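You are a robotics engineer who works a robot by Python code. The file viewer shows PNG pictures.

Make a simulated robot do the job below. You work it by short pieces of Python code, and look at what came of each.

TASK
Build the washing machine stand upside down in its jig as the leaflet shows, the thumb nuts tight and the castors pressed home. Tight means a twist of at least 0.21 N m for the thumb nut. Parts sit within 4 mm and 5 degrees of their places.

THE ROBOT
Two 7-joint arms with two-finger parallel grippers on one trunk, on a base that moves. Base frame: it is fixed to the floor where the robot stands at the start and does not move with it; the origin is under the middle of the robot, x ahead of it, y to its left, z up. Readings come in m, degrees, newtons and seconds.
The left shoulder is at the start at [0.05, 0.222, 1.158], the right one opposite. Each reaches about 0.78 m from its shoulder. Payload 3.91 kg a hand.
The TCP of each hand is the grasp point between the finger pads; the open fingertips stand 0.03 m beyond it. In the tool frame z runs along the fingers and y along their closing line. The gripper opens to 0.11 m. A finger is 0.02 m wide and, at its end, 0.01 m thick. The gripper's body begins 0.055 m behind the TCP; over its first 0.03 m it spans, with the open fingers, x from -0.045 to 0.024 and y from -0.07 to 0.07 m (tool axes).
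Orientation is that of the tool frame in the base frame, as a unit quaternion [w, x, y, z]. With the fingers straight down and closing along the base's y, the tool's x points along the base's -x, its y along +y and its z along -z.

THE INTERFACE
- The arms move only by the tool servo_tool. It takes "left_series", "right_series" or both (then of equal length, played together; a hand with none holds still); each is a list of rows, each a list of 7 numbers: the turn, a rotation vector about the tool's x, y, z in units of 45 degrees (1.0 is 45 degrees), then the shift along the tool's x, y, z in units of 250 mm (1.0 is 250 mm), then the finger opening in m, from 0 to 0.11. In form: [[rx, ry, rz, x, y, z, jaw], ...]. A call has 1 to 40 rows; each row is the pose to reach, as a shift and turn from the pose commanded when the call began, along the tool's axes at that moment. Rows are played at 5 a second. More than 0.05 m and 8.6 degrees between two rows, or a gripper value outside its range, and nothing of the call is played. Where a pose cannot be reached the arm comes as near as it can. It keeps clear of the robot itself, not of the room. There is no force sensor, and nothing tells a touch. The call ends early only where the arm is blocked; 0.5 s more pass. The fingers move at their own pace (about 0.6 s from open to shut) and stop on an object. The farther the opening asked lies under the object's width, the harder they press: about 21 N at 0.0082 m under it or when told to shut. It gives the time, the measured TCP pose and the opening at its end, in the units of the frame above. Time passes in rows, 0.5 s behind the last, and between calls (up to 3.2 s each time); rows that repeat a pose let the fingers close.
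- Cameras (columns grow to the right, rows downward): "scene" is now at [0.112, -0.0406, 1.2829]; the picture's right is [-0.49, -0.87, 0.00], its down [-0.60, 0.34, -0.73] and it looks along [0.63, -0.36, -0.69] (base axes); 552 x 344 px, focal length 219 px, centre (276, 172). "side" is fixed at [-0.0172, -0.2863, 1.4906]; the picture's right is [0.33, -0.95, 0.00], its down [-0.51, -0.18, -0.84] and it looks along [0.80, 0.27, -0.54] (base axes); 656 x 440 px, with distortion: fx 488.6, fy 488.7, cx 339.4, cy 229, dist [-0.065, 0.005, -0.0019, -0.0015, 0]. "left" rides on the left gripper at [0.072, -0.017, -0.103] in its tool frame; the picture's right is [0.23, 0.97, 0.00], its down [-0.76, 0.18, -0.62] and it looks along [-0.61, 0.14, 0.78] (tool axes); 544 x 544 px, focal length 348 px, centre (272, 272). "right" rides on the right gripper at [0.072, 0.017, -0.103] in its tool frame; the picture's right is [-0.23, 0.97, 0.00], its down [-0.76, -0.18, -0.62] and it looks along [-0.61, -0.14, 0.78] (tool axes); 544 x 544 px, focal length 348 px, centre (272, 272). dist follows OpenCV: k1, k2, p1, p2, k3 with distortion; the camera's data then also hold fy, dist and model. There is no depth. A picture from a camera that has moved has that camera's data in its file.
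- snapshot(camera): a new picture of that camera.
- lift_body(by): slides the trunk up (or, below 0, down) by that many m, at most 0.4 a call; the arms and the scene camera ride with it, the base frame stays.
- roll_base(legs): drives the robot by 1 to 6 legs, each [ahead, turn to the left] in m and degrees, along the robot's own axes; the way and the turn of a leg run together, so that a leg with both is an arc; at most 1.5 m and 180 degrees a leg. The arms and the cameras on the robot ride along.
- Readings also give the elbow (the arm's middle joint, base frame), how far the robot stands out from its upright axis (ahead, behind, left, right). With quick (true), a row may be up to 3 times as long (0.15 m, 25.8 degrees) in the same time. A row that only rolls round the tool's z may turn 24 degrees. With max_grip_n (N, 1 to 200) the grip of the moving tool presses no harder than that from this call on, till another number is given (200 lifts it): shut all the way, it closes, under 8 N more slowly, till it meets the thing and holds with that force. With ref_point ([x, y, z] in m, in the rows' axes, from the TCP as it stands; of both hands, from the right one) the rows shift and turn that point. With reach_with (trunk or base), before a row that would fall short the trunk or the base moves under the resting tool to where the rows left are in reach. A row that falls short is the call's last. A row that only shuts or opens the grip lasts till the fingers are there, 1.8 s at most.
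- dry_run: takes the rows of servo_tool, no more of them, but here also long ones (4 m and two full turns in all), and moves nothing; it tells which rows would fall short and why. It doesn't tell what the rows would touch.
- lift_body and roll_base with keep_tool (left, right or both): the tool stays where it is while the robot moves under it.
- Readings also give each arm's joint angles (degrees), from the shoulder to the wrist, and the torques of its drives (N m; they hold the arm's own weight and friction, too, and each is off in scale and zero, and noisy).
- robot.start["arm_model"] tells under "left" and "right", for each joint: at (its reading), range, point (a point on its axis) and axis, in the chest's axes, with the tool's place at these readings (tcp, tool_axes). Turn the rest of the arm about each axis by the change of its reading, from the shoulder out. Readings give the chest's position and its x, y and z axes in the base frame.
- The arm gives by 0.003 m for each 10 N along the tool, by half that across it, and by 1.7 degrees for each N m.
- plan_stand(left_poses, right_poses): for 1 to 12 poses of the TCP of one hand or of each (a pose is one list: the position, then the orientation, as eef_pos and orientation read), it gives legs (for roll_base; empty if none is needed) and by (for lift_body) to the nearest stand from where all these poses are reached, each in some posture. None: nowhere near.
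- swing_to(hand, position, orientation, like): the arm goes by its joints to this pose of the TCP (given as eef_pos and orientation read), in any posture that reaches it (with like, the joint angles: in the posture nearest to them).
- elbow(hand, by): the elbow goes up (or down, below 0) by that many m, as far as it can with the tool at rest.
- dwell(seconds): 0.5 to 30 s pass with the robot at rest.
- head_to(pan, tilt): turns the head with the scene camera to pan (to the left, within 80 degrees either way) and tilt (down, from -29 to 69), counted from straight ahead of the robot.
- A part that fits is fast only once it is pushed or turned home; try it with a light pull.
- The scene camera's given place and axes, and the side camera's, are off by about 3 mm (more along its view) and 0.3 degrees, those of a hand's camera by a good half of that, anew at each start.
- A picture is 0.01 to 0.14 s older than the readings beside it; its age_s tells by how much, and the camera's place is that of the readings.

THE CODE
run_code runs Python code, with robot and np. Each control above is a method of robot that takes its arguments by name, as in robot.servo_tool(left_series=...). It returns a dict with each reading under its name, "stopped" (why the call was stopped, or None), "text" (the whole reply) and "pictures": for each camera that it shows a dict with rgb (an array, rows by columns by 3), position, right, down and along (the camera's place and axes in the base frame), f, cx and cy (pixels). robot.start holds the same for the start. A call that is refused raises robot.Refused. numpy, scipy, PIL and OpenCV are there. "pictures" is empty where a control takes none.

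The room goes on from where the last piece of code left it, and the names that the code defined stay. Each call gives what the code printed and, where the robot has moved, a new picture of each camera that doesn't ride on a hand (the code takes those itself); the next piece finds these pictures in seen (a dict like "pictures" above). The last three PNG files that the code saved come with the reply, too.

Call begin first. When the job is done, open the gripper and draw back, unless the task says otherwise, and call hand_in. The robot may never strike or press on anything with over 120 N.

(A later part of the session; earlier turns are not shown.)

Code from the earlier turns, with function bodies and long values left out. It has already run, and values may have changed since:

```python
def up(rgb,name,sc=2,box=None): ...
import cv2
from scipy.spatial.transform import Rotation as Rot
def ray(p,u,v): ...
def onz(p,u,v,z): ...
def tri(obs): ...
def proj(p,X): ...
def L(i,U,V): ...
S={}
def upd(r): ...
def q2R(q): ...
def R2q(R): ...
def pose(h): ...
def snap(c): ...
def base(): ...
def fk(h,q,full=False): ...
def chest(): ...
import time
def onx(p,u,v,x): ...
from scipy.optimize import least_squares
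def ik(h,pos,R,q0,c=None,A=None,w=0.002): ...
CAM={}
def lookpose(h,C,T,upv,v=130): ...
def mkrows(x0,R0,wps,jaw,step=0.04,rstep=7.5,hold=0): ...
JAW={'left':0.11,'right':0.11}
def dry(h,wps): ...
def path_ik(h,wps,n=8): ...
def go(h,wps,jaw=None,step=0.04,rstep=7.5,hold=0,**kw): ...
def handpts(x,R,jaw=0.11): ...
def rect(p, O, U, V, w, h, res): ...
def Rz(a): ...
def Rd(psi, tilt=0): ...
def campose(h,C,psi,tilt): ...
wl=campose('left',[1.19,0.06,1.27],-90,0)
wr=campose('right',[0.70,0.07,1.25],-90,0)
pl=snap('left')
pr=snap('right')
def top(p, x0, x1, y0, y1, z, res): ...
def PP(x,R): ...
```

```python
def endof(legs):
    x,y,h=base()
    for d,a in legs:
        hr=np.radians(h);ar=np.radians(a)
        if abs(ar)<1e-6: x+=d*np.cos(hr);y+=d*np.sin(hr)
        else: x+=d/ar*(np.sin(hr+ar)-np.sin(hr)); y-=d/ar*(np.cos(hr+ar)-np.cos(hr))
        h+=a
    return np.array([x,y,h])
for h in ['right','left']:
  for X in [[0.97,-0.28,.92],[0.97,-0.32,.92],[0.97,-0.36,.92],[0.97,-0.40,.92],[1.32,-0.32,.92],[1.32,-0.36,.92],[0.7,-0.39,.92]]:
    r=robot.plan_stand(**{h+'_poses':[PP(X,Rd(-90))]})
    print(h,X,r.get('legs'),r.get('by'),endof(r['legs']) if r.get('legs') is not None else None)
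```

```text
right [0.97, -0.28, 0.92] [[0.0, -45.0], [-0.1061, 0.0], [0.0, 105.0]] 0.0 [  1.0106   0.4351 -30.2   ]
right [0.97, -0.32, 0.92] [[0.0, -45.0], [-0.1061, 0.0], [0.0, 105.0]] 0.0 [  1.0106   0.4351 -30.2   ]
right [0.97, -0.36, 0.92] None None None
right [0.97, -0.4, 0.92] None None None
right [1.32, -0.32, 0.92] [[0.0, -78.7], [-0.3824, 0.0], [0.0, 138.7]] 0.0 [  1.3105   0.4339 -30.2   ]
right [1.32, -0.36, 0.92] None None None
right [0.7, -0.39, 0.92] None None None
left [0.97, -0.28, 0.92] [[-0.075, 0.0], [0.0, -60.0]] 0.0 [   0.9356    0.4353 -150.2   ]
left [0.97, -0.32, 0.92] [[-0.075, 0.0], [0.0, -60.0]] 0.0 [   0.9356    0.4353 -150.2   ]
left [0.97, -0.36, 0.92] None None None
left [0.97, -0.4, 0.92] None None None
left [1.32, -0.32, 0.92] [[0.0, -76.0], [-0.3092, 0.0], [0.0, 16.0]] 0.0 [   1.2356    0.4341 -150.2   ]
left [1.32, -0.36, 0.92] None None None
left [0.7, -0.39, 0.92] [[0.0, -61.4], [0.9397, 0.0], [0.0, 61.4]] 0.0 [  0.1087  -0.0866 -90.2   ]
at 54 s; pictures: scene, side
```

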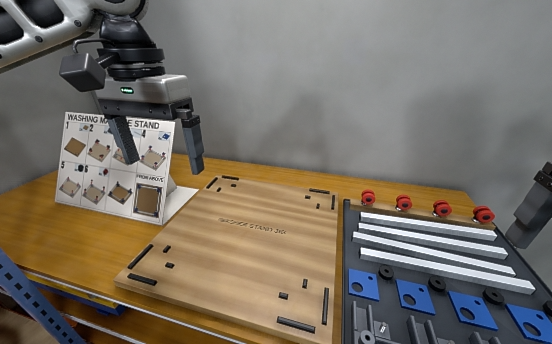

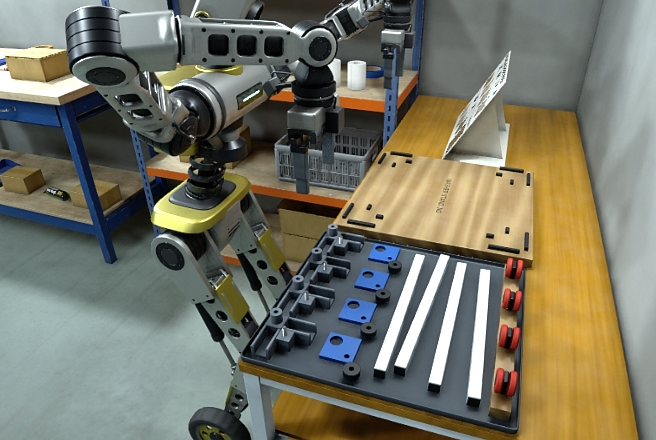

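```python
wl=(np.array([1.17,0.08,1.12]),Rd(-90))
path_ik('left',[wl],2)
go('left',wl)
r=upd(robot.roll_base(legs=[[-0.16,0],[0,100]])); print(base(),S['stands out'])
```

```text
[ 123.   64.  -90.  119.  118. -108.   60.] 0.0 0.0 [1.413 0.185 1.238]
[ 123.   67.  -90.  131.  121. -104.   68.] 0.0 0.0 [1.421 0.199 1.232]
  err [-1.8  0.8 -1.7] [-0.3242 -0.     -0.    ]
[ 0.9334  0.5194 10.5   ] [0.414, 0.293, 0.548, 0.503]
at 61 s; pictures: scene, side
```

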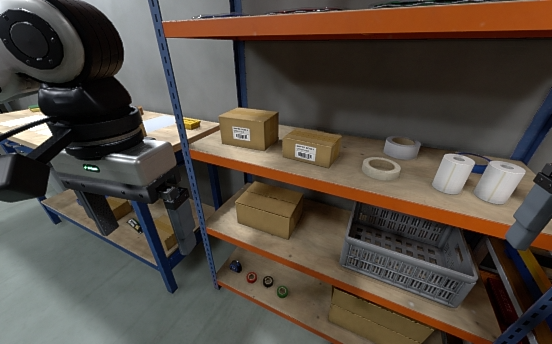

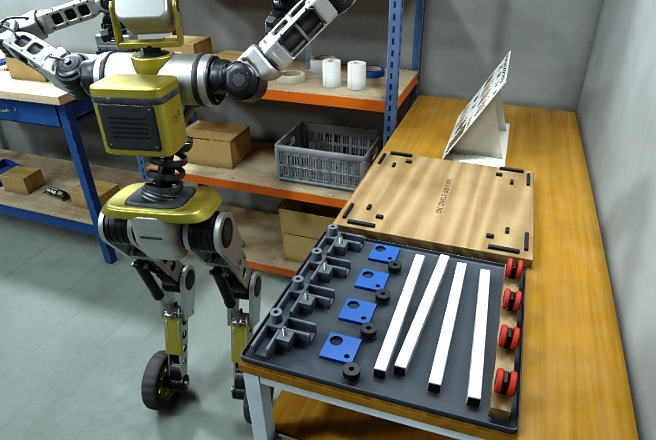

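```python
r=upd(robot.head_to(pan=-55,tilt=45))
r=upd(robot.roll_base(legs=[[-0.76,0]])); print(base())
r=upd(robot.roll_base(legs=[[0,float(-base()[2])]])); print(base())
r=upd(robot.roll_base(legs=[[0.25,0]])); print(base())
print(r['text'])
```

```text
[ 0.1873  0.381  10.2   ]
[0.1883 0.384  0.3   ]
[0.4322 0.3823 0.1   ]
time: 70.6
left_eef_pos: [0.7147, 0.6212, 1.1192]
left_orientation: [0.001, -0.005, 1.0, -0.001]
left_width: 0.11
left_joint angles: [122.4, 67.3, -89.2, 132.2, 120.4, -103.4, 69.1]
left_joint torques: [6.68, -2.1, 3.0, -2.41, 0.01, -0.11, -0.07]
left_elbow: [0.5955, 0.875, 1.2289]
right_eef_pos: [0.8015, 0.1354, 1.1442]
right_orientation: [-0.002, -0.002, 1.0, -0.001]
right_width: 0.1097
right_joint angles: [-20.7, 133.6, 37.6, 111.8, -49.2, 83.5, -138.4]
right_joint torques: [7.64, 4.44, 4.52, -4.12, -0.02, 0.03, -0.04]
right_elbow: [0.5772, -0.0463, 1.356]
trunk travel left (down, up): [-0.402, 0.081]
robot x, y, heading: [0.4322, 0.3823, 0.1]
stands out: [0.414, 0.293, 0.548, 0.504]
chest position: [0.435, 0.3839, 1.1595]
chest axes: [[1.0, 0.0035, -0.0002], [-0.0035, 1.0, 0.0], [0.0002, 0.0, 1.0]]
head pan, tilt: [-54.9, 44.9]
at 71 s; pictures: scene, side
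```

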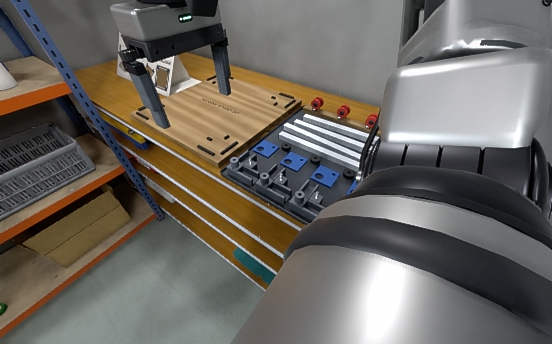

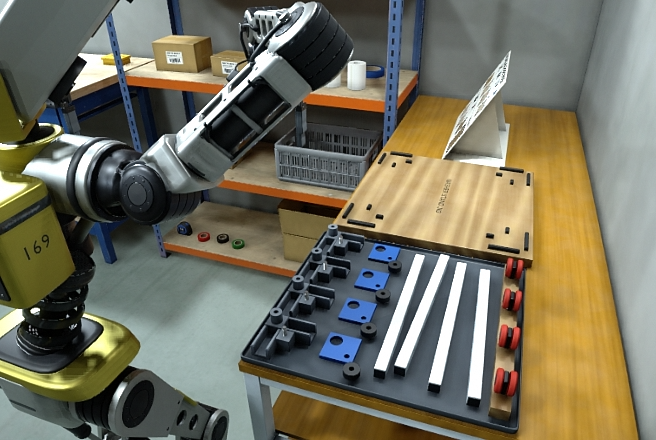

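```python
ps=seen['side']
print(onz(ps,125,402,0.0),onz(ps,208,435,0.0),onz(ps,222,432,0.0), onz(ps,160,409,0))
def posture_scan(X,psi,cx,cy=0.36,seeds=None):
    c=np.array([cx,cy,1.158]);A=np.eye(3);out=[]
    for q0 in seeds or [[-20,120,38,90,-49,80,0],[60,60,70,90,-90,90,0],[100,60,90,90,-100,-100,0]]:
        q,e,ea,el=ik('right',X,Rd(psi),q0,c,A,w=0.01)
        out.append((q.round(0),round(e,4),el.round(2)))
    return out
for X,cx in [([0.85,0.0,0.9],0.5),([0.85,0.0,0.9],0.6),([0.945,-0.377,0.92],0.8),([1.33,-0.377,0.92],1.12),([1.33,0.0,0.92],1.0),([0.945,0.0,0.92],0.65)]:
    print(X,cx)
    for o in posture_scan(X,0,cx): print('   ',*o)
```

```text
[0.8069 0.8341 0.    ] [0.7924 0.471  0.    ] [0.8194 0.4315 0.    ] [0.8262 0.6929 0.    ]
[0.85, 0.0, 0.9] 0.5
    [ -42.  110.   20.  118.  -88.   62. -142.] 0.0 [ 0.64 -0.14  1.23]
    [  -0.   24.   21.  122. -150.  113.  170.] 0.0386 [0.57 0.01 0.89]
    [114. -21. 130. 118. -98. -53. -86.] 0.0 [0.81 0.23 1.26]
[0.85, 0.0, 0.9] 0.6
    [ -55.   75.   42.  137. -106.   87. -144.] 0.0 [ 0.61 -0.15  1.11]
    [ -24.   22.   36.  141. -140.  113.  170.] 0.0343 [0.56 0.02 0.9 ]
    [ 112.  -21.  126.  137.  -84.  -56. -111.] 0.0 [0.92 0.23 1.25]
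[0.945, -0.377, 0.92] 0.8
    [ -64.   63.   62.   92. -123.   85. -170.] 0.0711 [ 0.75 -0.14  1.1 ]
    [  -5.   58.   68.   61. -155.  113.  113.] 0.0 [ 0.85 -0.12  1.01]
    [  95.   51.  102.   61. -101.  -77. -110.] 0.0 [ 1.02 -0.11  1.17]
[1.33, -0.377, 0.92] 1.12
    [ -64.   72.   58.   87. -118.   81. -170.] 0.0617 [ 1.11 -0.15  1.12]
    [  15.   59.   53.   53. -162.  111.  115.] 0.0 [ 1.22 -0.13  1.03]
    [  92.   47.  103.   53.  -99.  -80. -100.] 0.0 [ 1.36 -0.09  1.16]
[1.33, 0.0, 0.92] 1.0
    [ -32.  103.   15.  123.  -89.   69. -142.] 0.0 [ 1.11 -0.15  1.21]
    [  -5.   27.   25.  128. -144.  113.  170.] 0.0443 [ 1.04 -0.    0.9 ]
    [ 119.  -21.  130.  123. -100.  -53.  -89.] 0.0 [1.3  0.23 1.28]
[0.945, 0.0, 0.92] 0.65
    [ -39.   86.   30.  130.  -98.   85. -142.] 0.0 [ 0.71 -0.16  1.14]
    [ -14.   26.   31.  135. -140.  113.  170.] 0.0433 [ 0.65 -0.    0.9 ]
    [119. -21. 129. 130. -96. -52. -97.] 0.0 [0.95 0.23 1.28]
at 71 s; pictures: none, as the robot has not moved
```

```python
r=upd(robot.roll_base(legs=[[0,8]])); b=base()
d=(b[1]-0.345)/np.sin(np.radians(b[2])); print(b,d)
r=upd(robot.roll_base(legs=[[-float(min(d,0.3)),0]])); print(base())
r=upd(robot.roll_base(legs=[[0,float(-base()[2])]])); print(base())
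r=upd(robot.roll_base(legs=[[float(0.42-base()[0]),0]])); print(base())
def camrel(h,p):
    x,R=pose(h); Rc=np.array([p['right'],p['down'],p['along']]).T
    return R.T@(p['position']-x), np.degrees(Rot.from_matrix(R.T@Rc@CAM[h][1].T).as_rotvec())
for i in range(3):
    p=snap('right'); print(p['position'],pose('right')[0],camrel('right',p))
    upd(robot.dwell(seconds=0.5))
```

```text
[0.4344 0.384  7.8   ] 0.2873656965111996
[0.153  0.3449 8.1   ]
[0.1555 0.3435 0.4   ]
STOPPED: stopped in leg 1: the robot was blocked (the scanner: something stands in the base's way); the commanded pose is now the measured one
[0.3917 0.3452 0.4   ]
[0.6828 0.1133 1.2476] [0.7562 0.096  1.1434] (array([ 0.0736,  0.0174, -0.1041]), array([0.0519, 0.1267, 0.0297]))
[0.6828 0.1133 1.2476] [0.7562 0.096  1.1434] (array([ 0.0736,  0.0174, -0.1041]), array([0.0537, 0.1267, 0.0275]))
[0.6828 0.1133 1.2476] [0.7562 0.096  1.1434] (array([ 0.0736,  0.0174, -0.1041]), array([0.0537, 0.1267, 0.0275]))
at 83 s; pictures: scene, side
```

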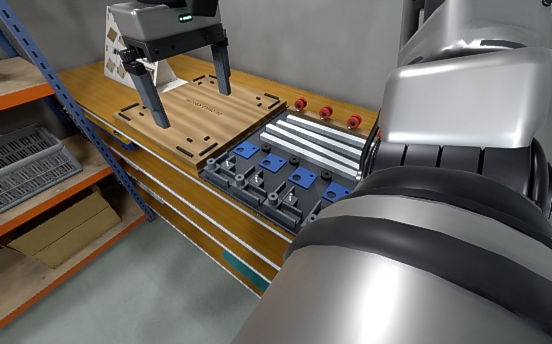

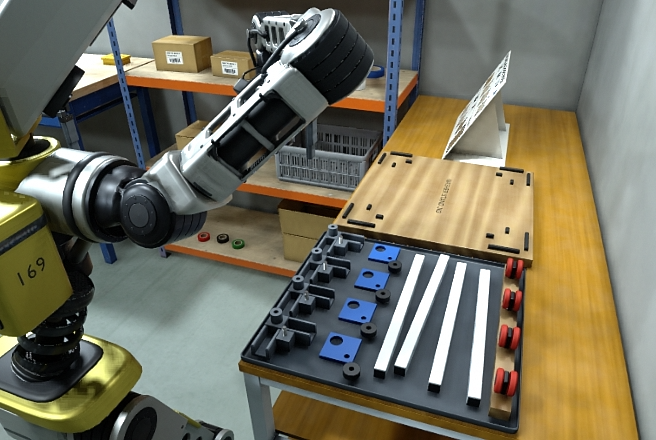

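```python
r=upd(robot.roll_base(legs=[[-0.03,0],[0,22],[0.065,0]])); print(base())
r=upd(robot.roll_base(legs=[[0,float(-base()[2])]])); print(base())
LANE=0.369
def drive(xt):
    # drive along the lane to x=xt, steering so as to end on the lane
    b=base(); dx=xt-b[0]; dy=LANE-b[1]
    if abs(dx)<0.01: return
    want=np.degrees(np.arctan(dy/dx)); want=float(np.clip(want,-6,6))
    legs=[]
    if abs(dx*np.tan(np.radians(b[2]))-dy)>0.005: legs.append([0,float(want-b[2])])
    legs.append([float(dx),0])
    upd(robot.roll_base(legs=legs)); print('base',base())
drive(0.50)
x0,R0=pose('right')
# noise test: small known steps
log=[]
for i in range(8):
    upd(robot.servo_tool(right_series=[[0,0,0,0,0.04*(1 if i%2==0 else -1),0,0.11]]*3))
    p=snap('right'); x,R=pose('right'); c,A=chest()
    log.append(np.r_[x,p['position'],c+A.T@fk('right',S['right_joint angles'])[0],p['along']])
log=np.array(log); print(log[0::2]);print(log[1::2])
```

```text
[ 0.4147  0.3671 22.2   ]
[0.4222 0.375  0.2   ]
base [ 0.4937  0.365  -4.2   ]
[[ 0.8405  0.0965  1.1432  0.7687  0.1192  1.2478  0.8403  0.0954  1.1426
   0.5938 -0.1897 -0.782 ]
 [ 0.8385  0.0955  1.1425  0.7672  0.1174  1.2479  0.8388  0.0951  1.1419
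   0.5913 -0.1887 -0.7841]
 [ 0.8401  0.0972  1.142   0.768   0.1191  1.247   0.8401  0.0962  1.1421
   0.5925 -0.1909 -0.7825]
 [ 0.8413  0.097   1.1434  0.7683  0.1189  1.2466  0.8401  0.0962  1.1421
   0.5912 -0.1894 -0.784 ]]
[[ 0.8396  0.0853  1.1441  0.7677  0.1085  1.2474  0.8391  0.0857  1.1423
   0.5909 -0.1895 -0.7842]
 [ 0.8386  0.0851  1.1425  0.7661  0.109   1.2472  0.838   0.0858  1.1417
   0.5932 -0.1894 -0.7824]
 [ 0.838   0.0869  1.1446  0.7677  0.1087  1.2475  0.838   0.0858  1.1412
   0.5907 -0.1891 -0.7844]
 [ 0.8396  0.086   1.1444  0.7676  0.1094  1.2473  0.8389  0.0861  1.1418
   0.5934 -0.1907 -0.782 ]]
at 95 s; pictures: scene, side
```

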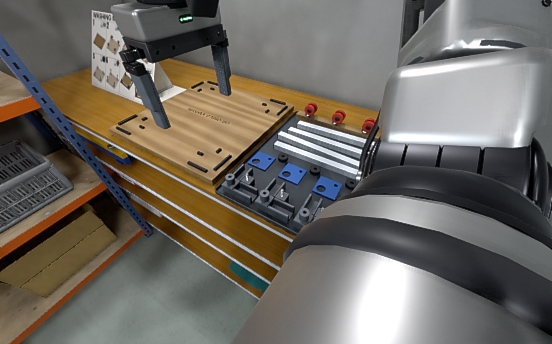

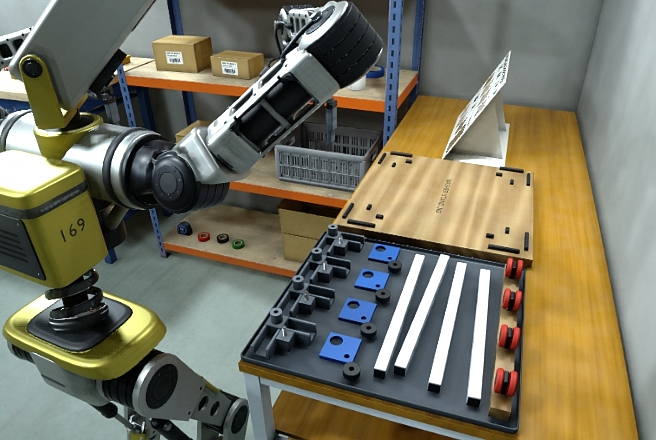

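```python
CMD={}
def sync(h='right'): CMD[h]=pose(h)
def mv(wps,jaw=None,step=0.04,rstep=7.5,hold=1,h='right',quiet=False,**kw):
    if jaw is not None: JAW[h]=jaw
    if isinstance(wps,tuple): wps=[wps]
    x0,R0=CMD[h]; rows=mkrows(x0,R0,wps,JAW[h],step,rstep,hold)
    assert len(rows)<=40,len(rows)
    r=upd(robot.servo_tool(**{h+'_series':rows},**kw))
    CMD[h]=(np.array(wps[-1][0],float),wps[-1][1])
    x,R=pose(h)
    e=x-CMD[h][0]; ea=np.degrees(Rot.from_matrix(R@CMD[h][1].T).as_rotvec())
    if r.get('stopped') or 'short' in r['text']: 
        print(r['text']); sync(h)
    if not quiet and (np.linalg.norm(e)>0.004 or np.linalg.norm(ea)>1): print('  err',(e*1000).round(1),ea.round(2))
    return r
def yaw_of(R): return np.degrees(np.arctan2(-R[1,0],-R[0,0]))
PSI={'right':yaw_of(pose('right')[1])}
def to(X,psi=None,jaw=None,step=0.04,rstep=7.5,hold=1,**kw):
    # vertical tool; psi is unwrapped
    p0=PSI['right']; psi=p0 if psi is None else psi
    x0=CMD['right'][0]; X=np.array(X,float)
    n=max(1,int(np.ceil(abs(psi-p0)/120)))
    for i in range(1,n+1):
        r=mv((x0+(X-x0)*i/n,Rd(p0+(psi-p0)*i/n)),jaw,step,rstep,hold if i==n else 0,**kw)
    PSI['right']=psi
    return r
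def shot():
    p=dict(snap('right')); p['eef']=pose('right'); p['cmd']=CMD['right']; p['jaw']=S['right_width']; p['q']=S['right_joint angles']
    c,A=chest(); x,R=fk('right',p['q']); p['fk']=(c+A.T@x,A.T@R)
    return p
sync()
cal=[]
to([0.78,-0.06,1.05],0)
for i,psi in enumerate(range(0,-316,-45)):
    z=[1.0,0.965][i%2]
    X=np.array([0.76,-0.07,z])-Rz(psi)@[0.03,0,0]
    to(X,psi); cal.append(shot()); print(psi,S['right_joint angles'],np.round(S['right_elbow'],2))
def mont(ps,n=4,sc=0.8,name='m.png'):
    ims=[np.rot90(p['rgb'][:360],2) for p in ps]
    while len(ims)%n: ims.append(np.zeros_like(ims[0]))
    up(np.vstack([np.hstack(ims[i:i+n]) for i in range(0,len(ims),n)]),name,sc)
mont(cal,3,1)
```

```text
0 [-25.8, 69.0, 44.6, 128.3, -95.1, 114.9, -159.6] [ 0.48 -0.14  1.07]
-45 [-38.5, 74.2, 44.6, 130.5, -96.2, 101.9, -109.8] [ 0.48 -0.15  1.1 ]
-90 [-32.9, 82.6, 43.2, 127.3, -88.9, 102.0, -61.4] [ 0.5  -0.16  1.13]
-135 [-34.6, 86.9, 35.3, 122.7, -91.9, 92.3, -18.5] [ 0.51 -0.16  1.15]
-180 [-29.6, 87.6, 37.1, 117.8, -88.3, 97.5, 22.1] [ 0.52 -0.16  1.15]
-225 [-29.9, 81.4, 34.3, 116.6, -95.0, 97.1, 62.2] [ 0.5  -0.16  1.12]
-270 [-27.2, 75.3, 42.4, 118.7, -95.1, 108.7, 104.8] [ 0.49 -0.15  1.1 ]
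-315 [-34.4, 68.9, 45.4, 123.9, -100.0, 106.9, 149.4] [ 0.46 -0.14  1.08]
at 111 s; pictures: scene, side, m.png
```

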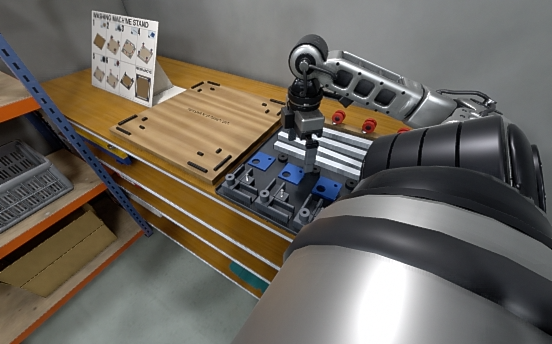

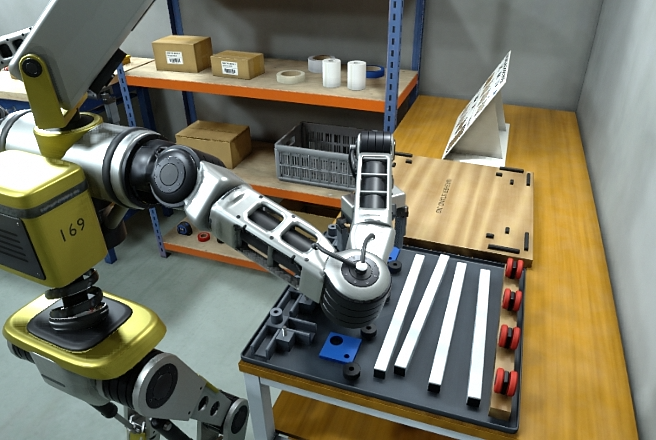

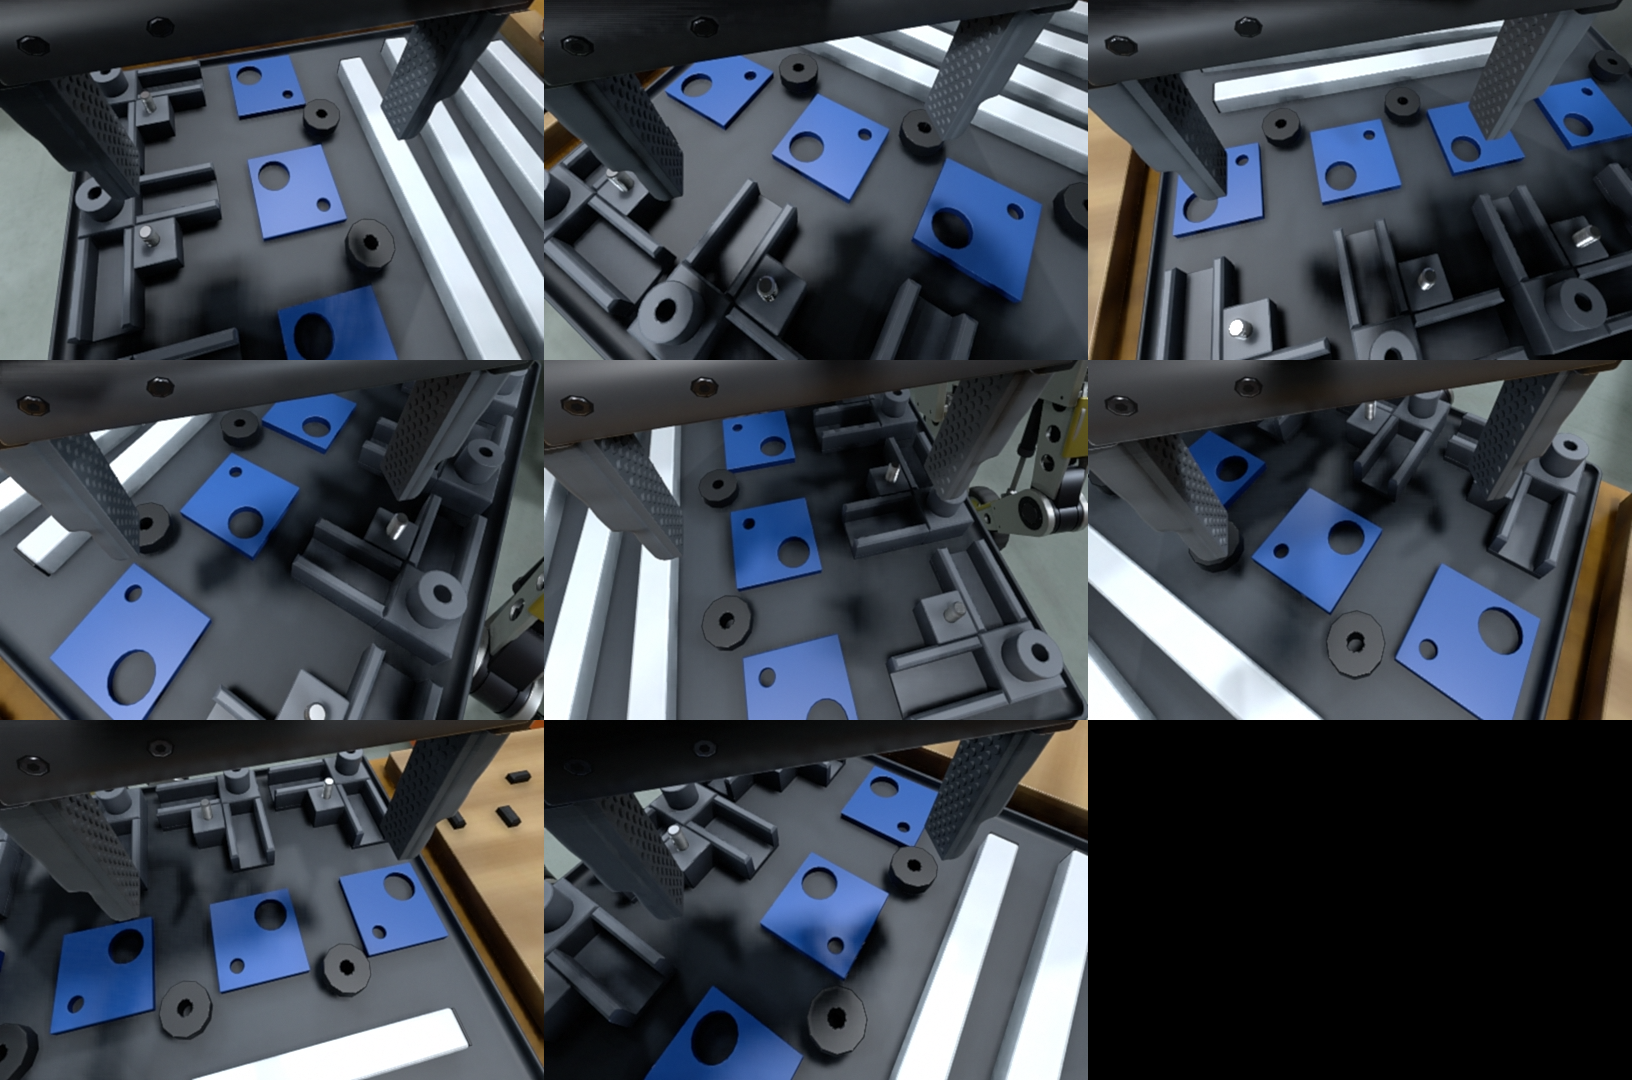

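```python
r=upd(robot.elbow(hand='right',by=0.15)); print(S['right_joint angles'],S['right_elbow'],pose('right')[0]-CMD['right'][0])
for i,psi in enumerate(range(-315,1,45)):
    z=[1.03,0.955][i%2]
    X=np.array([0.755,0.0,z])-Rz(psi)@[[0.05,0.0][i%2],0,0]
    to(X,psi); cal.append(shot()); print(psi,S['right_joint angles'],np.round(S['right_elbow'],2))
mont(cal[8:],3,1)
```

```text
[-60.2, 74.8, 64.4, 123.9, -94.7, 96.9, 150.5] [0.4549, -0.152, 1.1219] [-0.0004 -0.0021  0.0001]
-315 [-50.6, 77.3, 70.7, 134.4, -82.5, 109.5, 164.7] [ 0.47 -0.15  1.12]
-270 [-56.8, 87.6, 54.3, 133.9, -92.6, 89.4, 127.6] [ 0.52 -0.16  1.15]
-225 [-46.9, 92.7, 59.2, 121.3, -81.9, 99.5, 74.6] [ 0.53 -0.16  1.17]
-180 [-51.6, 87.7, 49.3, 133.6, -92.5, 89.5, 37.1] [ 0.51 -0.16  1.15]
-135 [-43.8, 103.0, 53.9, 128.8, -77.1, 91.6, -0.6] [ 0.57 -0.15  1.21]
-90 [-47.2, 87.1, 45.1, 134.1, -92.9, 89.7, -52.2] [ 0.51 -0.16  1.15]
-45 [-35.2, 88.0, 53.4, 142.4, -76.4, 102.3, -87.0] [ 0.52 -0.16  1.16]
0 [-42.5, 87.4, 40.3, 133.7, -92.8, 90.0, -142.4] [ 0.51 -0.16  1.14]
at 126 s; pictures: scene, side, m.png
```

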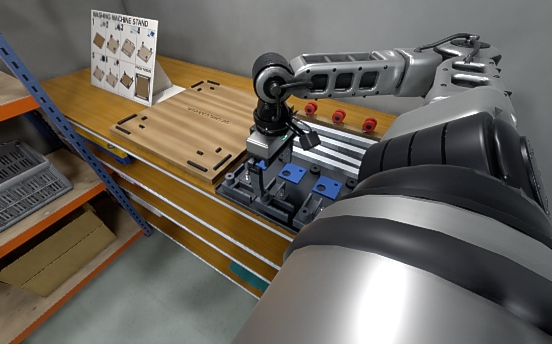

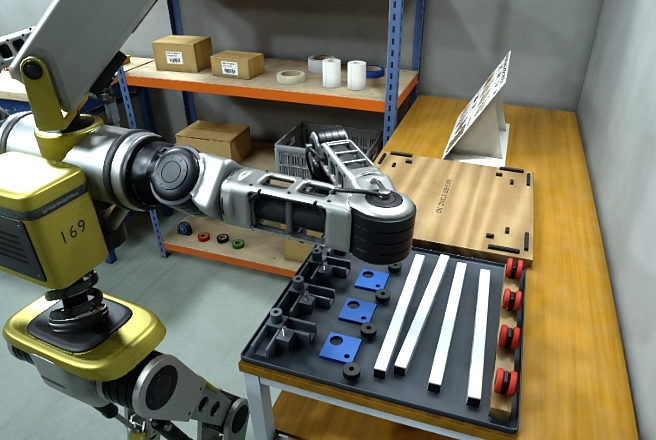

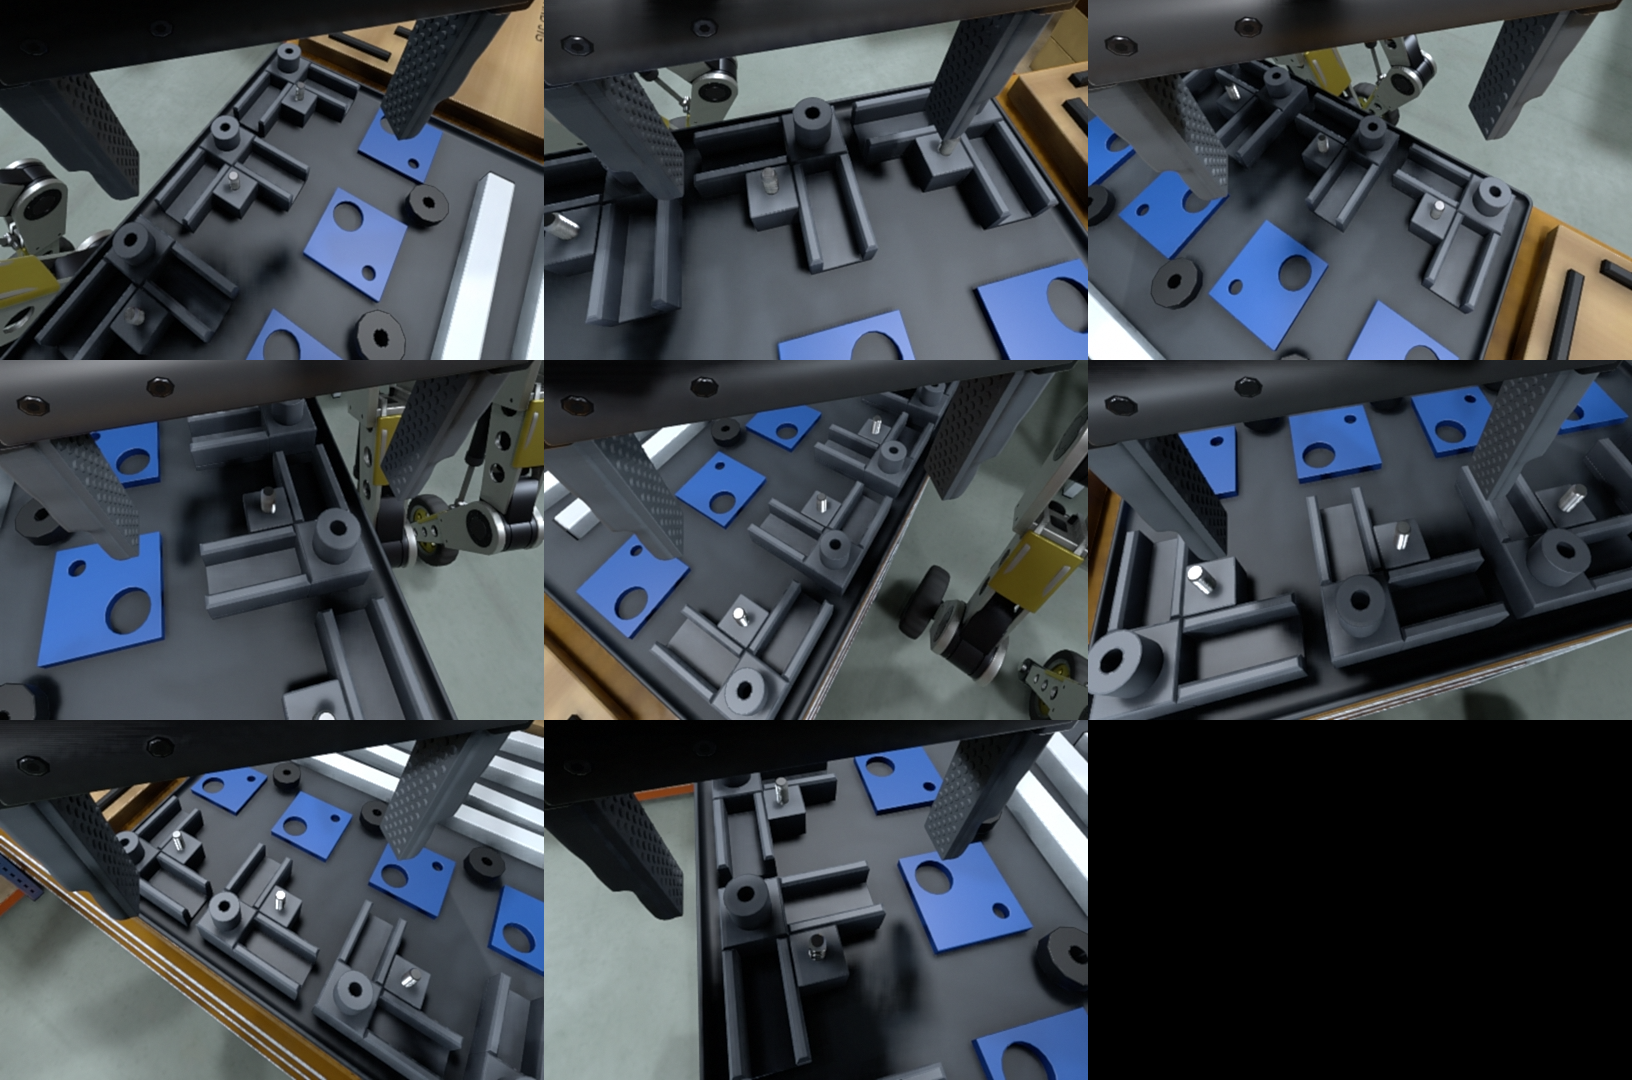

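```python
from scipy.ndimage import map_coordinates, gaussian_filter1d
def Rcam(p): return np.array([p['right'],p['down'],p['along']]).T
tg=np.mean([p['eef'][1].T@(p['position']-p['eef'][0]) for p in cal],0)
Rg=Rot.from_matrix([p['eef'][1].T@Rcam(p) for p in cal]).mean().as_matrix()
print('given',tg,np.std([p['eef'][1].T@(p['position']-p['eef'][0]) for p in cal],0),Rg)
def fuse(p):
    R2=Rot.from_matrix(Rcam(p)).as_matrix()@Rg.T
    R=Rot.from_matrix([p['eef'][1],R2]).mean().as_matrix()
    return (p['eef'][0]+p['position']-R@tg)/2,R
HE=dict(t=tg.copy(),R=Rg.copy(),f=348.1)
def cam(p,tool=None,he=None):
    he=he or HE; x,R=tool if tool is not None else p.get('tool') or fuse(p)
    Rc=R@he['R']
    return dict(rgb=p['rgb'],position=x+R@he['t'],right=Rc[:,0],down=Rc[:,1],along=Rc[:,2],f=he['f'],cx=271.5,cy=271.5,jaw=p['jaw'])
def gripmask(jaw):
    c=dict(position=HE['t'],right=HE['R'][:,0],down=HE['R'][:,1],along=HE['R'][:,2],f=HE['f'],cx=271.5,cy=271.5)
    m=np.ones((544,544),np.uint8)
    cv2.fillConvexPoly(m,np.array([[0,346],[544,266],[544,544],[0,544]]),0)
    for s in(-1,1):
        pts=[[a,s*(jaw/2+b),z] for a in(-.012,.012) for (b,z) in((-.002,.032),(.011,.032),(-.002,-.06),(.024,-.06),(.018,0.005))]
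        cv2.fillConvexPoly(m,cv2.convexHull(proj(c,np.array(pts)).astype(np.int32)),0)
    m[:4]=0;m[:,:4]=0;m[:,-4:]=0
    return m
def emeas(c,X,T,rng=3.,img=None,sign=None,minG=2.0,mask=None):
    uv=proj(c,X); t=proj(c,X+T*1e-4)-uv; t/=np.linalg.norm(t,axis=1)[:,None]+1e-12
    n=np.stack([t[:,1],-t[:,0]],1)
    m=gripmask(c['jaw']) if mask is None else mask
    iu=np.clip(uv.round().astype(int),0,543); ok=(m[iu[:,1],iu[:,0]]>0)&((X-c['position'])@c['along']>0.02)
    s=np.arange(-rng-2,rng+2.01,0.25)
    im=(c['rgb'] if img is None else img).astype(np.float32)
    if im.ndim==2: im=im[...,None]
    G=uv[:,None,None,:]+s[None,:,None,None]*n[:,None,None,:]+np.array([-1,0,1.])[None,None,:,None]*t[:,None,None,:]
    pr=np.stack([map_coordinates(im[...,k],[G[...,1],G[...,0]],order=1,mode='nearest').mean(2) for k in range(im.shape[2])],-1)
    g=gaussian_filter1d(pr,2.0,axis=1,order=1)*4
    mag=np.sqrt((g**2).mean(-1)) if sign is None else np.maximum(g.mean(-1)*np.reshape(sign,(-1,1)),0)
    w=mag*np.exp(-0.5*(s/(rng*0.8))**2)[None]
    pk=np.zeros_like(w,bool); pk[:,1:-1]=(mag[:,1:-1]>=mag[:,:-2])&(mag[:,1:-1]>mag[:,2:])
    w=w*pk*(np.abs(s)<=rng)[None]
    k=np.clip(w.argmax(1),1,len(s)-2); i=np.arange(len(k))
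    a,b,d=mag[i,k-1],mag[i,k],mag[i,k+1]
    off=s[k]+0.25*0.5*(a-d)/np.minimum(a-2*b+d,-1e-6)
    ok&=(w.max(1)>0)&(b>minG)
    return uv+off[:,None]*n,n,ok,b
def circ(cx,cy,z,r,n=24):
    a=np.arange(n)*2*np.pi/n; u=np.stack([np.cos(a),np.sin(a),0*a],1)
    return np.array([cx,cy,z])+r*u,np.stack([-u[:,1],u[:,0],0*a],1),u
def seg(a,b,n,m=0.12):
    a=np.array(a,float);b=np.array(b,float); s=np.linspace(m,1-m,n)[:,None]; t=(b-a)/np.linalg.norm(b-a)
    return a+(b-a)*s,np.tile(t,(n,1))
def plate_model(d):
    # origin: plate centre, top face; big hole toward +x+y ; returns pts,tans,outward wall normals
    a,ob,rb,os_,rs=d; h=a/2; Xs=[];Ts=[];Ns=[]
    cs=[(h,h),(-h,h),(-h,-h),(h,-h)]
    for i in range(4):
        X,T=seg(cs[i]+(0,),cs[(i+1)%4]+(0,),10); Xs.append(X);Ts.append(T);Ns.append(np.stack([T[:,1],-T[:,0],T[:,2]],1))
    for o,r,n in((ob,rb,24),(os_,rs,12)):
        X,T,U=circ(o,o,0,r,n); Xs.append(X);Ts.append(-T);Ns.append(-U)
    return np.vstack(Xs),np.vstack(Ts),np.vstack(Ns)
def place(X,x,yaw): return X@Rz(yaw).T+np.array(x)
def blue(rgb):
    r=rgb.astype(np.float32); return r[...,2]-r[...,0]*0.6-r[...,1]*0.4
def unpack(v,n):
    he=dict(t=tg+v[:3]*1e-3,R=Rot.from_rotvec(np.radians(v[3:6])).as_matrix()@Rg,f=348.1+v[6])
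    d=np.array([60,13,11.7,-16.5,4.5])*1e-3+v[7:12]*1e-3; z=0.858+v[12]*1e-3
    pl=[(np.array([x0+v[13+3*k]*1e-3,-0.094+v[14+3*k]*1e-3,z]),v[15+3*k]) for k,x0 in enumerate([.853,.752,.651,.551])]
    tools=[(F[i][0]+v[25+6*i:28+6*i]*1e-3,Rot.from_rotvec(np.radians(v[28+6*i:31+6*i])).as_matrix()@F[i][1]) for i in range(n)]
    return he,d,pl,tools
F=[fuse(p) for p in cal]; n=len(cal); v=np.zeros(25+6*n); BL=[blue(p['rgb']) for p in cal]
def allX(d,pl):
    X,T,N=plate_model(d)
    return np.vstack([place(X,*q) for q in pl]),np.vstack([place(T,[0,0,0],q[1]) for q in pl]),np.vstack([place(N,[0,0,0],q[1]) for q in pl])
t0=time.time()
for rng in [9,5,3,2]:
    he,d,pl,tools=unpack(v,n); X,T,N=allX(d,pl); M=[]
    for i,p in enumerate(cal):
        c=cam(p,tools[i],he); vd=X-c['position']; vd/=np.linalg.norm(vd,axis=1)[:,None]
        uv,nn,ok,g=emeas(c,X,T,rng,BL[i],sign=np.ones(len(X)),minG=6)
        ok&=(N*vd).sum(1)>-0.02; M.append((uv,nn,ok))
    def res(v):
        he,d,pl,tools=unpack(v,n); X,T,N=allX(d,pl); out=[]
        for i,p in enumerate(cal):
            uv,nn,ok=M[i]; e=((proj(cam(p,tools[i],he),X[ok])-uv[ok])*nn[ok]).sum(1)/0.4
            out.append(e/(1+e**2/4)**.25)
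        pr=v[25:].reshape(-1,6)/np.array([.55,.55,.55,.1,.1,.1])
        return np.concatenate(out+[pr.ravel(),v[:3]/2,v[3:6]/.25,v[6:7]/1.,v[7:25]/10])
    s=least_squares(res,v,max_nfev=8); v=s.x
    print(rng,sum(m[2].sum() for m in M),np.median(np.abs(s.fun[:-6*n-25]))*.4,v[:13].round(2),time.time()-t0)
print(v[13:25].reshape(-1,3)); print(v[25:].reshape(-1,6).round(2))
```

```text
given [ 0.0725  0.0171 -0.1034] [0.001  0.001  0.0008] [[-0.2277 -0.7614 -0.607 ]
 [ 0.9737 -0.1786 -0.1412]
 [-0.0008 -0.6232  0.7821]]
9 1428 0.08512334178088171 [ 0.15 -0.46  0.06  0.19  0.18 -0.15  0.16 -0.56 -0.45 -0.42 -0.01 -0.37
  1.59] 1.8447980880737305
5 1423 0.062292614116647306 [ 0.09 -0.45  0.09  0.18  0.18 -0.12 -0.02 -0.6  -0.49 -0.29 -0.07 -0.09
  1.7 ] 3.1879167556762695
3 1422 0.062483224847330925 [ 0.09 -0.45  0.1   0.18  0.18 -0.12 -0.03 -0.6  -0.49 -0.29 -0.07 -0.08
  1.69] 4.501536846160889
2 1422 0.0624222385450572 [ 0.09 -0.45  0.1   0.18  0.18 -0.12 -0.03 -0.6  -0.49 -0.29 -0.07 -0.08
  1.69] 5.166041851043701
[[-1.3997  1.2234  0.0002]
 [-0.5809  1.3225 -0.0337]
 [ 0.1679  1.4129 -0.0339]
 [-0.0467  1.4963  0.0015]]
[[-0.1   0.02 -0.33  0.01  0.06 -0.01]
 [-0.39 -0.14 -0.32  0.01  0.02 -0.04]
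 [ 0.2  -0.73  0.38 -0.08  0.01 -0.03]
 [-0.05 -0.25  0.02  0.02 -0.01 -0.  ]
 [ 0.1   0.29 -0.95  0.03 -0.02  0.07]
 [ 0.15 -0.49  0.38 -0.07 -0.02  0.08]
 [-0.29  0.09 -0.12 -0.03 -0.   -0.05]
 [-0.36  1.04  0.39  0.09  0.04  0.02]
 [ 0.38 -0.23 -0.07 -0.01 -0.02  0.  ]
 [-0.07 -0.46 -0.12 -0.01  0.01  0.07]
 [ 0.41  0.44  0.2   0.04 -0.07  0.04]
 [ 0.03 -0.12  0.18 -0.    0.04  0.01]
 [-0.13  0.38  0.39  0.    0.04  0.01]
 [-0.11  0.1  -0.16  0.03  0.03 -0.06]
 [ 0.13  0.33  0.08  0.02 -0.03 -0.04]
 [ 0.08 -0.28  0.04  0.01 -0.07 -0.06]]
at 126 s; pictures: none, as the robot has not moved
```

```python
he,PD,PL0,tools=unpack(v,n); HE.update(he); print(HE,PD,PL0)
for p,t in zip(cal,tools): p['tool']=t
def crop(c,X,half=80,sc=5,gam=0.7,flip=True):
    u,v_=proj(c,np.array(X)); 
    M=np.array([[sc,0,(half-u)*sc],[0,sc,(half-v_)*sc]],float)
    if flip: M=np.array([[-sc,0,(half+u)*sc],[0,-sc,(half+v_)*sc]],float)
    im=cv2.warpAffine(np.ascontiguousarray(c['rgb']),M,(int(2*half*sc),int(2*half*sc)),flags=cv2.INTER_CUBIC)
    return (255*(im/255.)**gam).astype(np.uint8),M
ims=[crop(cam(cal[i]),[0.745,0.0,0.88],110,3.6,0.6)[0] for i in (9,11,13,15)]
up(np.vstack([np.hstack(ims[:2]),np.hstack(ims[2:])]),'m.png',1)
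```

```text
{'t': array([ 0.0726,  0.0166, -0.1033]), 'R': array([[-0.2256, -0.7637, -0.6048],
       [ 0.9742, -0.175 , -0.1424],
       [ 0.0029, -0.6214,  0.7835]]), 'f': np.float64(348.07421982173366)} [ 0.0594  0.0125  0.0114 -0.0166  0.0044] [(array([ 0.8516, -0.0928,  0.8597]), np.float64(0.0001772549315668641)), (array([ 0.7514, -0.0927,  0.8597]), np.float64(-0.0337281551155032)), (array([ 0.6512, -0.0926,  0.8597]), np.float64(-0.03385136403252493)), (array([ 0.551 , -0.0925,  0.8597]), np.float64(0.0014957578749089958))]
at 126 s; pictures: m.png
```

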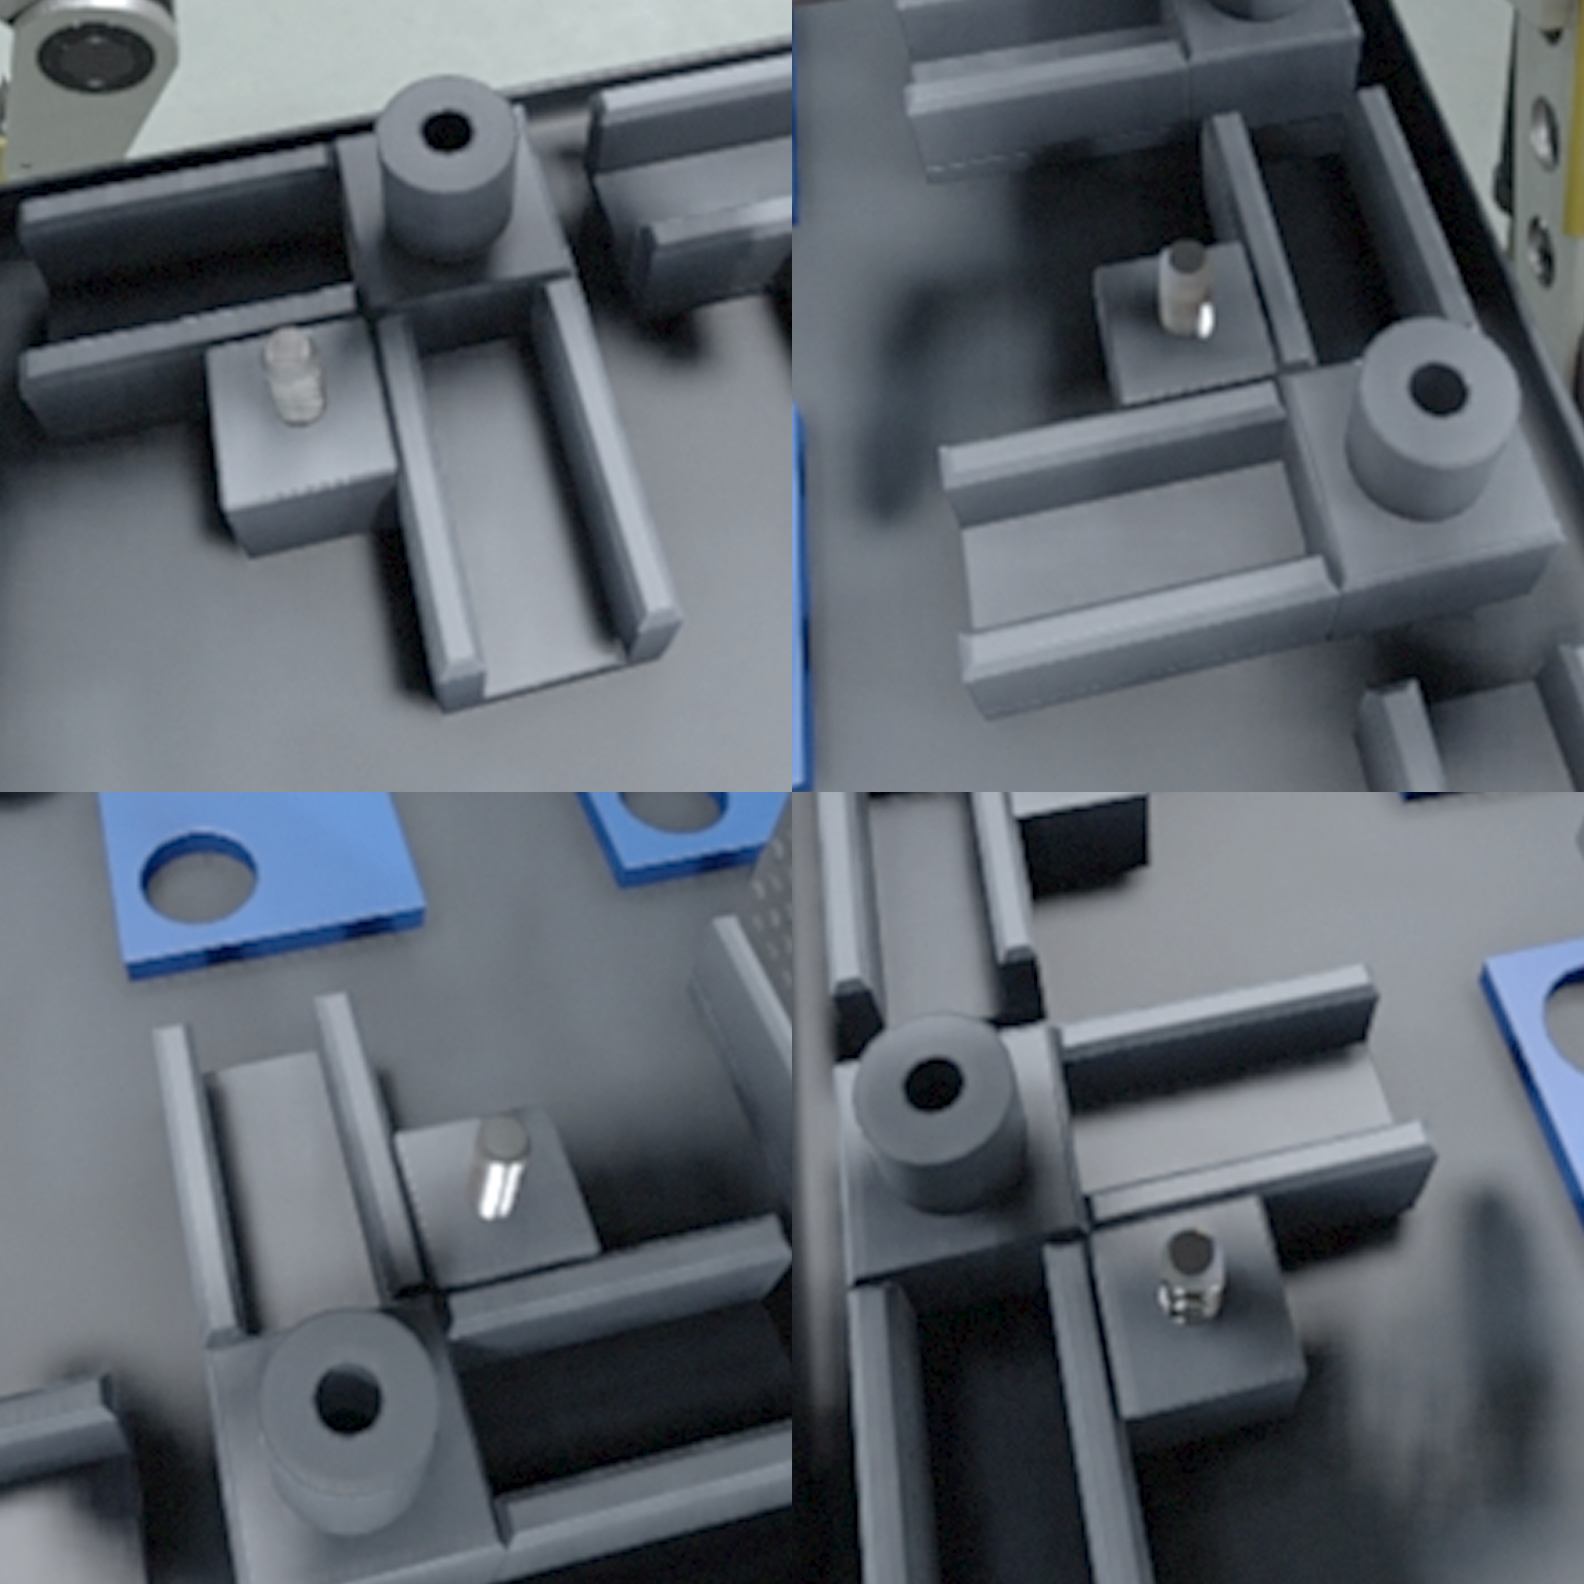

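```python
idx=(9,11,13,15); CS=[cam(cal[i]) for i in idx]; MS=[crop(c,[0.745,0.0,0.88],110,3.6,0.6)[1] for c in CS]
def mp(U,V,CS=CS,MS=MS,W=792,n=2):
    k=int(U//W)+n*int(V//W); u,v_=cv2.invertAffineTransform(MS[k])@[U%W,V%W,1]; return CS[k],u,v_
pts=dict(bosshole=[(447,132),(1439,388),(349,1398),(934,1083)],
 studtop=[(290,346),(1187,257),(503,1138),(1192,1250)],
 studblk_out_top=[(226,510),(1096,270),(545,1108),(1305,1372)],
 studblk_out_bot=[(249,556),(1290,1405)],
 studblk_A_top=[(207,348),(1245,242),(600,1253),(1123,1418)],
 studblk_B_top=[(397,470),(1118,402),(396,1134),(1258,1198)],
 blk_outer_top=[(1566,539),(243,1600-17),(836,1068),(523,104)][:1]+[(836,1068),(523,104)],
 blk_Bouter_top=[(571,272),(1342,590),(207,1352),(1055,1025)],
 armB_out_bot=[(661,657),(988,718)],
 armB_in_bot=[(447,713),(1412,1208)],
 armB_out_top=[(682,622),(961,672),(156,1030),(1366,965)],
 armB_in_top=[(441,676),(941,450),(346,993),(1437,1158)],
 armB_floor_in=[(486,696),(961,527),(315,1052),(1392,1125)],
 )
for k,l in pts.items():
    print(k,*tri([mp(*a) for a in l]))
```

```text
bosshole [0.76   0.032  0.8985] [0.0001, 0.0001, 0.0002, 0.0001]
studtop [0.7313 0.0031 0.8971] [0.0003, 0.0001, 0.0003, 0.0002]
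studblk_out_top [ 0.7182 -0.0096  0.8766] [0.0001, 0.0003, 0.0006, 0.0004]
studblk_out_bot [ 0.7188 -0.0097  0.8547] [0.0002, 0.0002]
studblk_A_top [0.7183 0.0153 0.8773] [0.0001, 0.0004, 0.0003, 0.0004]
studblk_B_top [ 0.7425 -0.01    0.8772] [0.0006, 0.0005, 0.0003, 0.0003]
blk_outer_top [0.7771 0.0488 0.8766] [0.0001, 0.0004, 0.0005]
blk_Bouter_top [0.7766 0.0152 0.876 ] [0.0004, 0.0001, 0.0006, 0.0009]
armB_out_bot [ 0.7767 -0.0377  0.8533] [0.0001, 0.0001]
armB_in_bot [ 0.7438 -0.0377  0.8513] [0.0002, 0.0002]
armB_out_top [ 0.7763 -0.038   0.8755] [0.0005, 0.0007, 0.0003, 0.0004]
armB_in_top [ 0.7433 -0.0377  0.8752] [0.0005, 0.0003, 0.0005, 0.0005]
armB_floor_in [ 0.7509 -0.037   0.8619] [0.0021, 0.0008, 0.0019, 0.003]
at 126 s; pictures: none, as the robot has not moved
```

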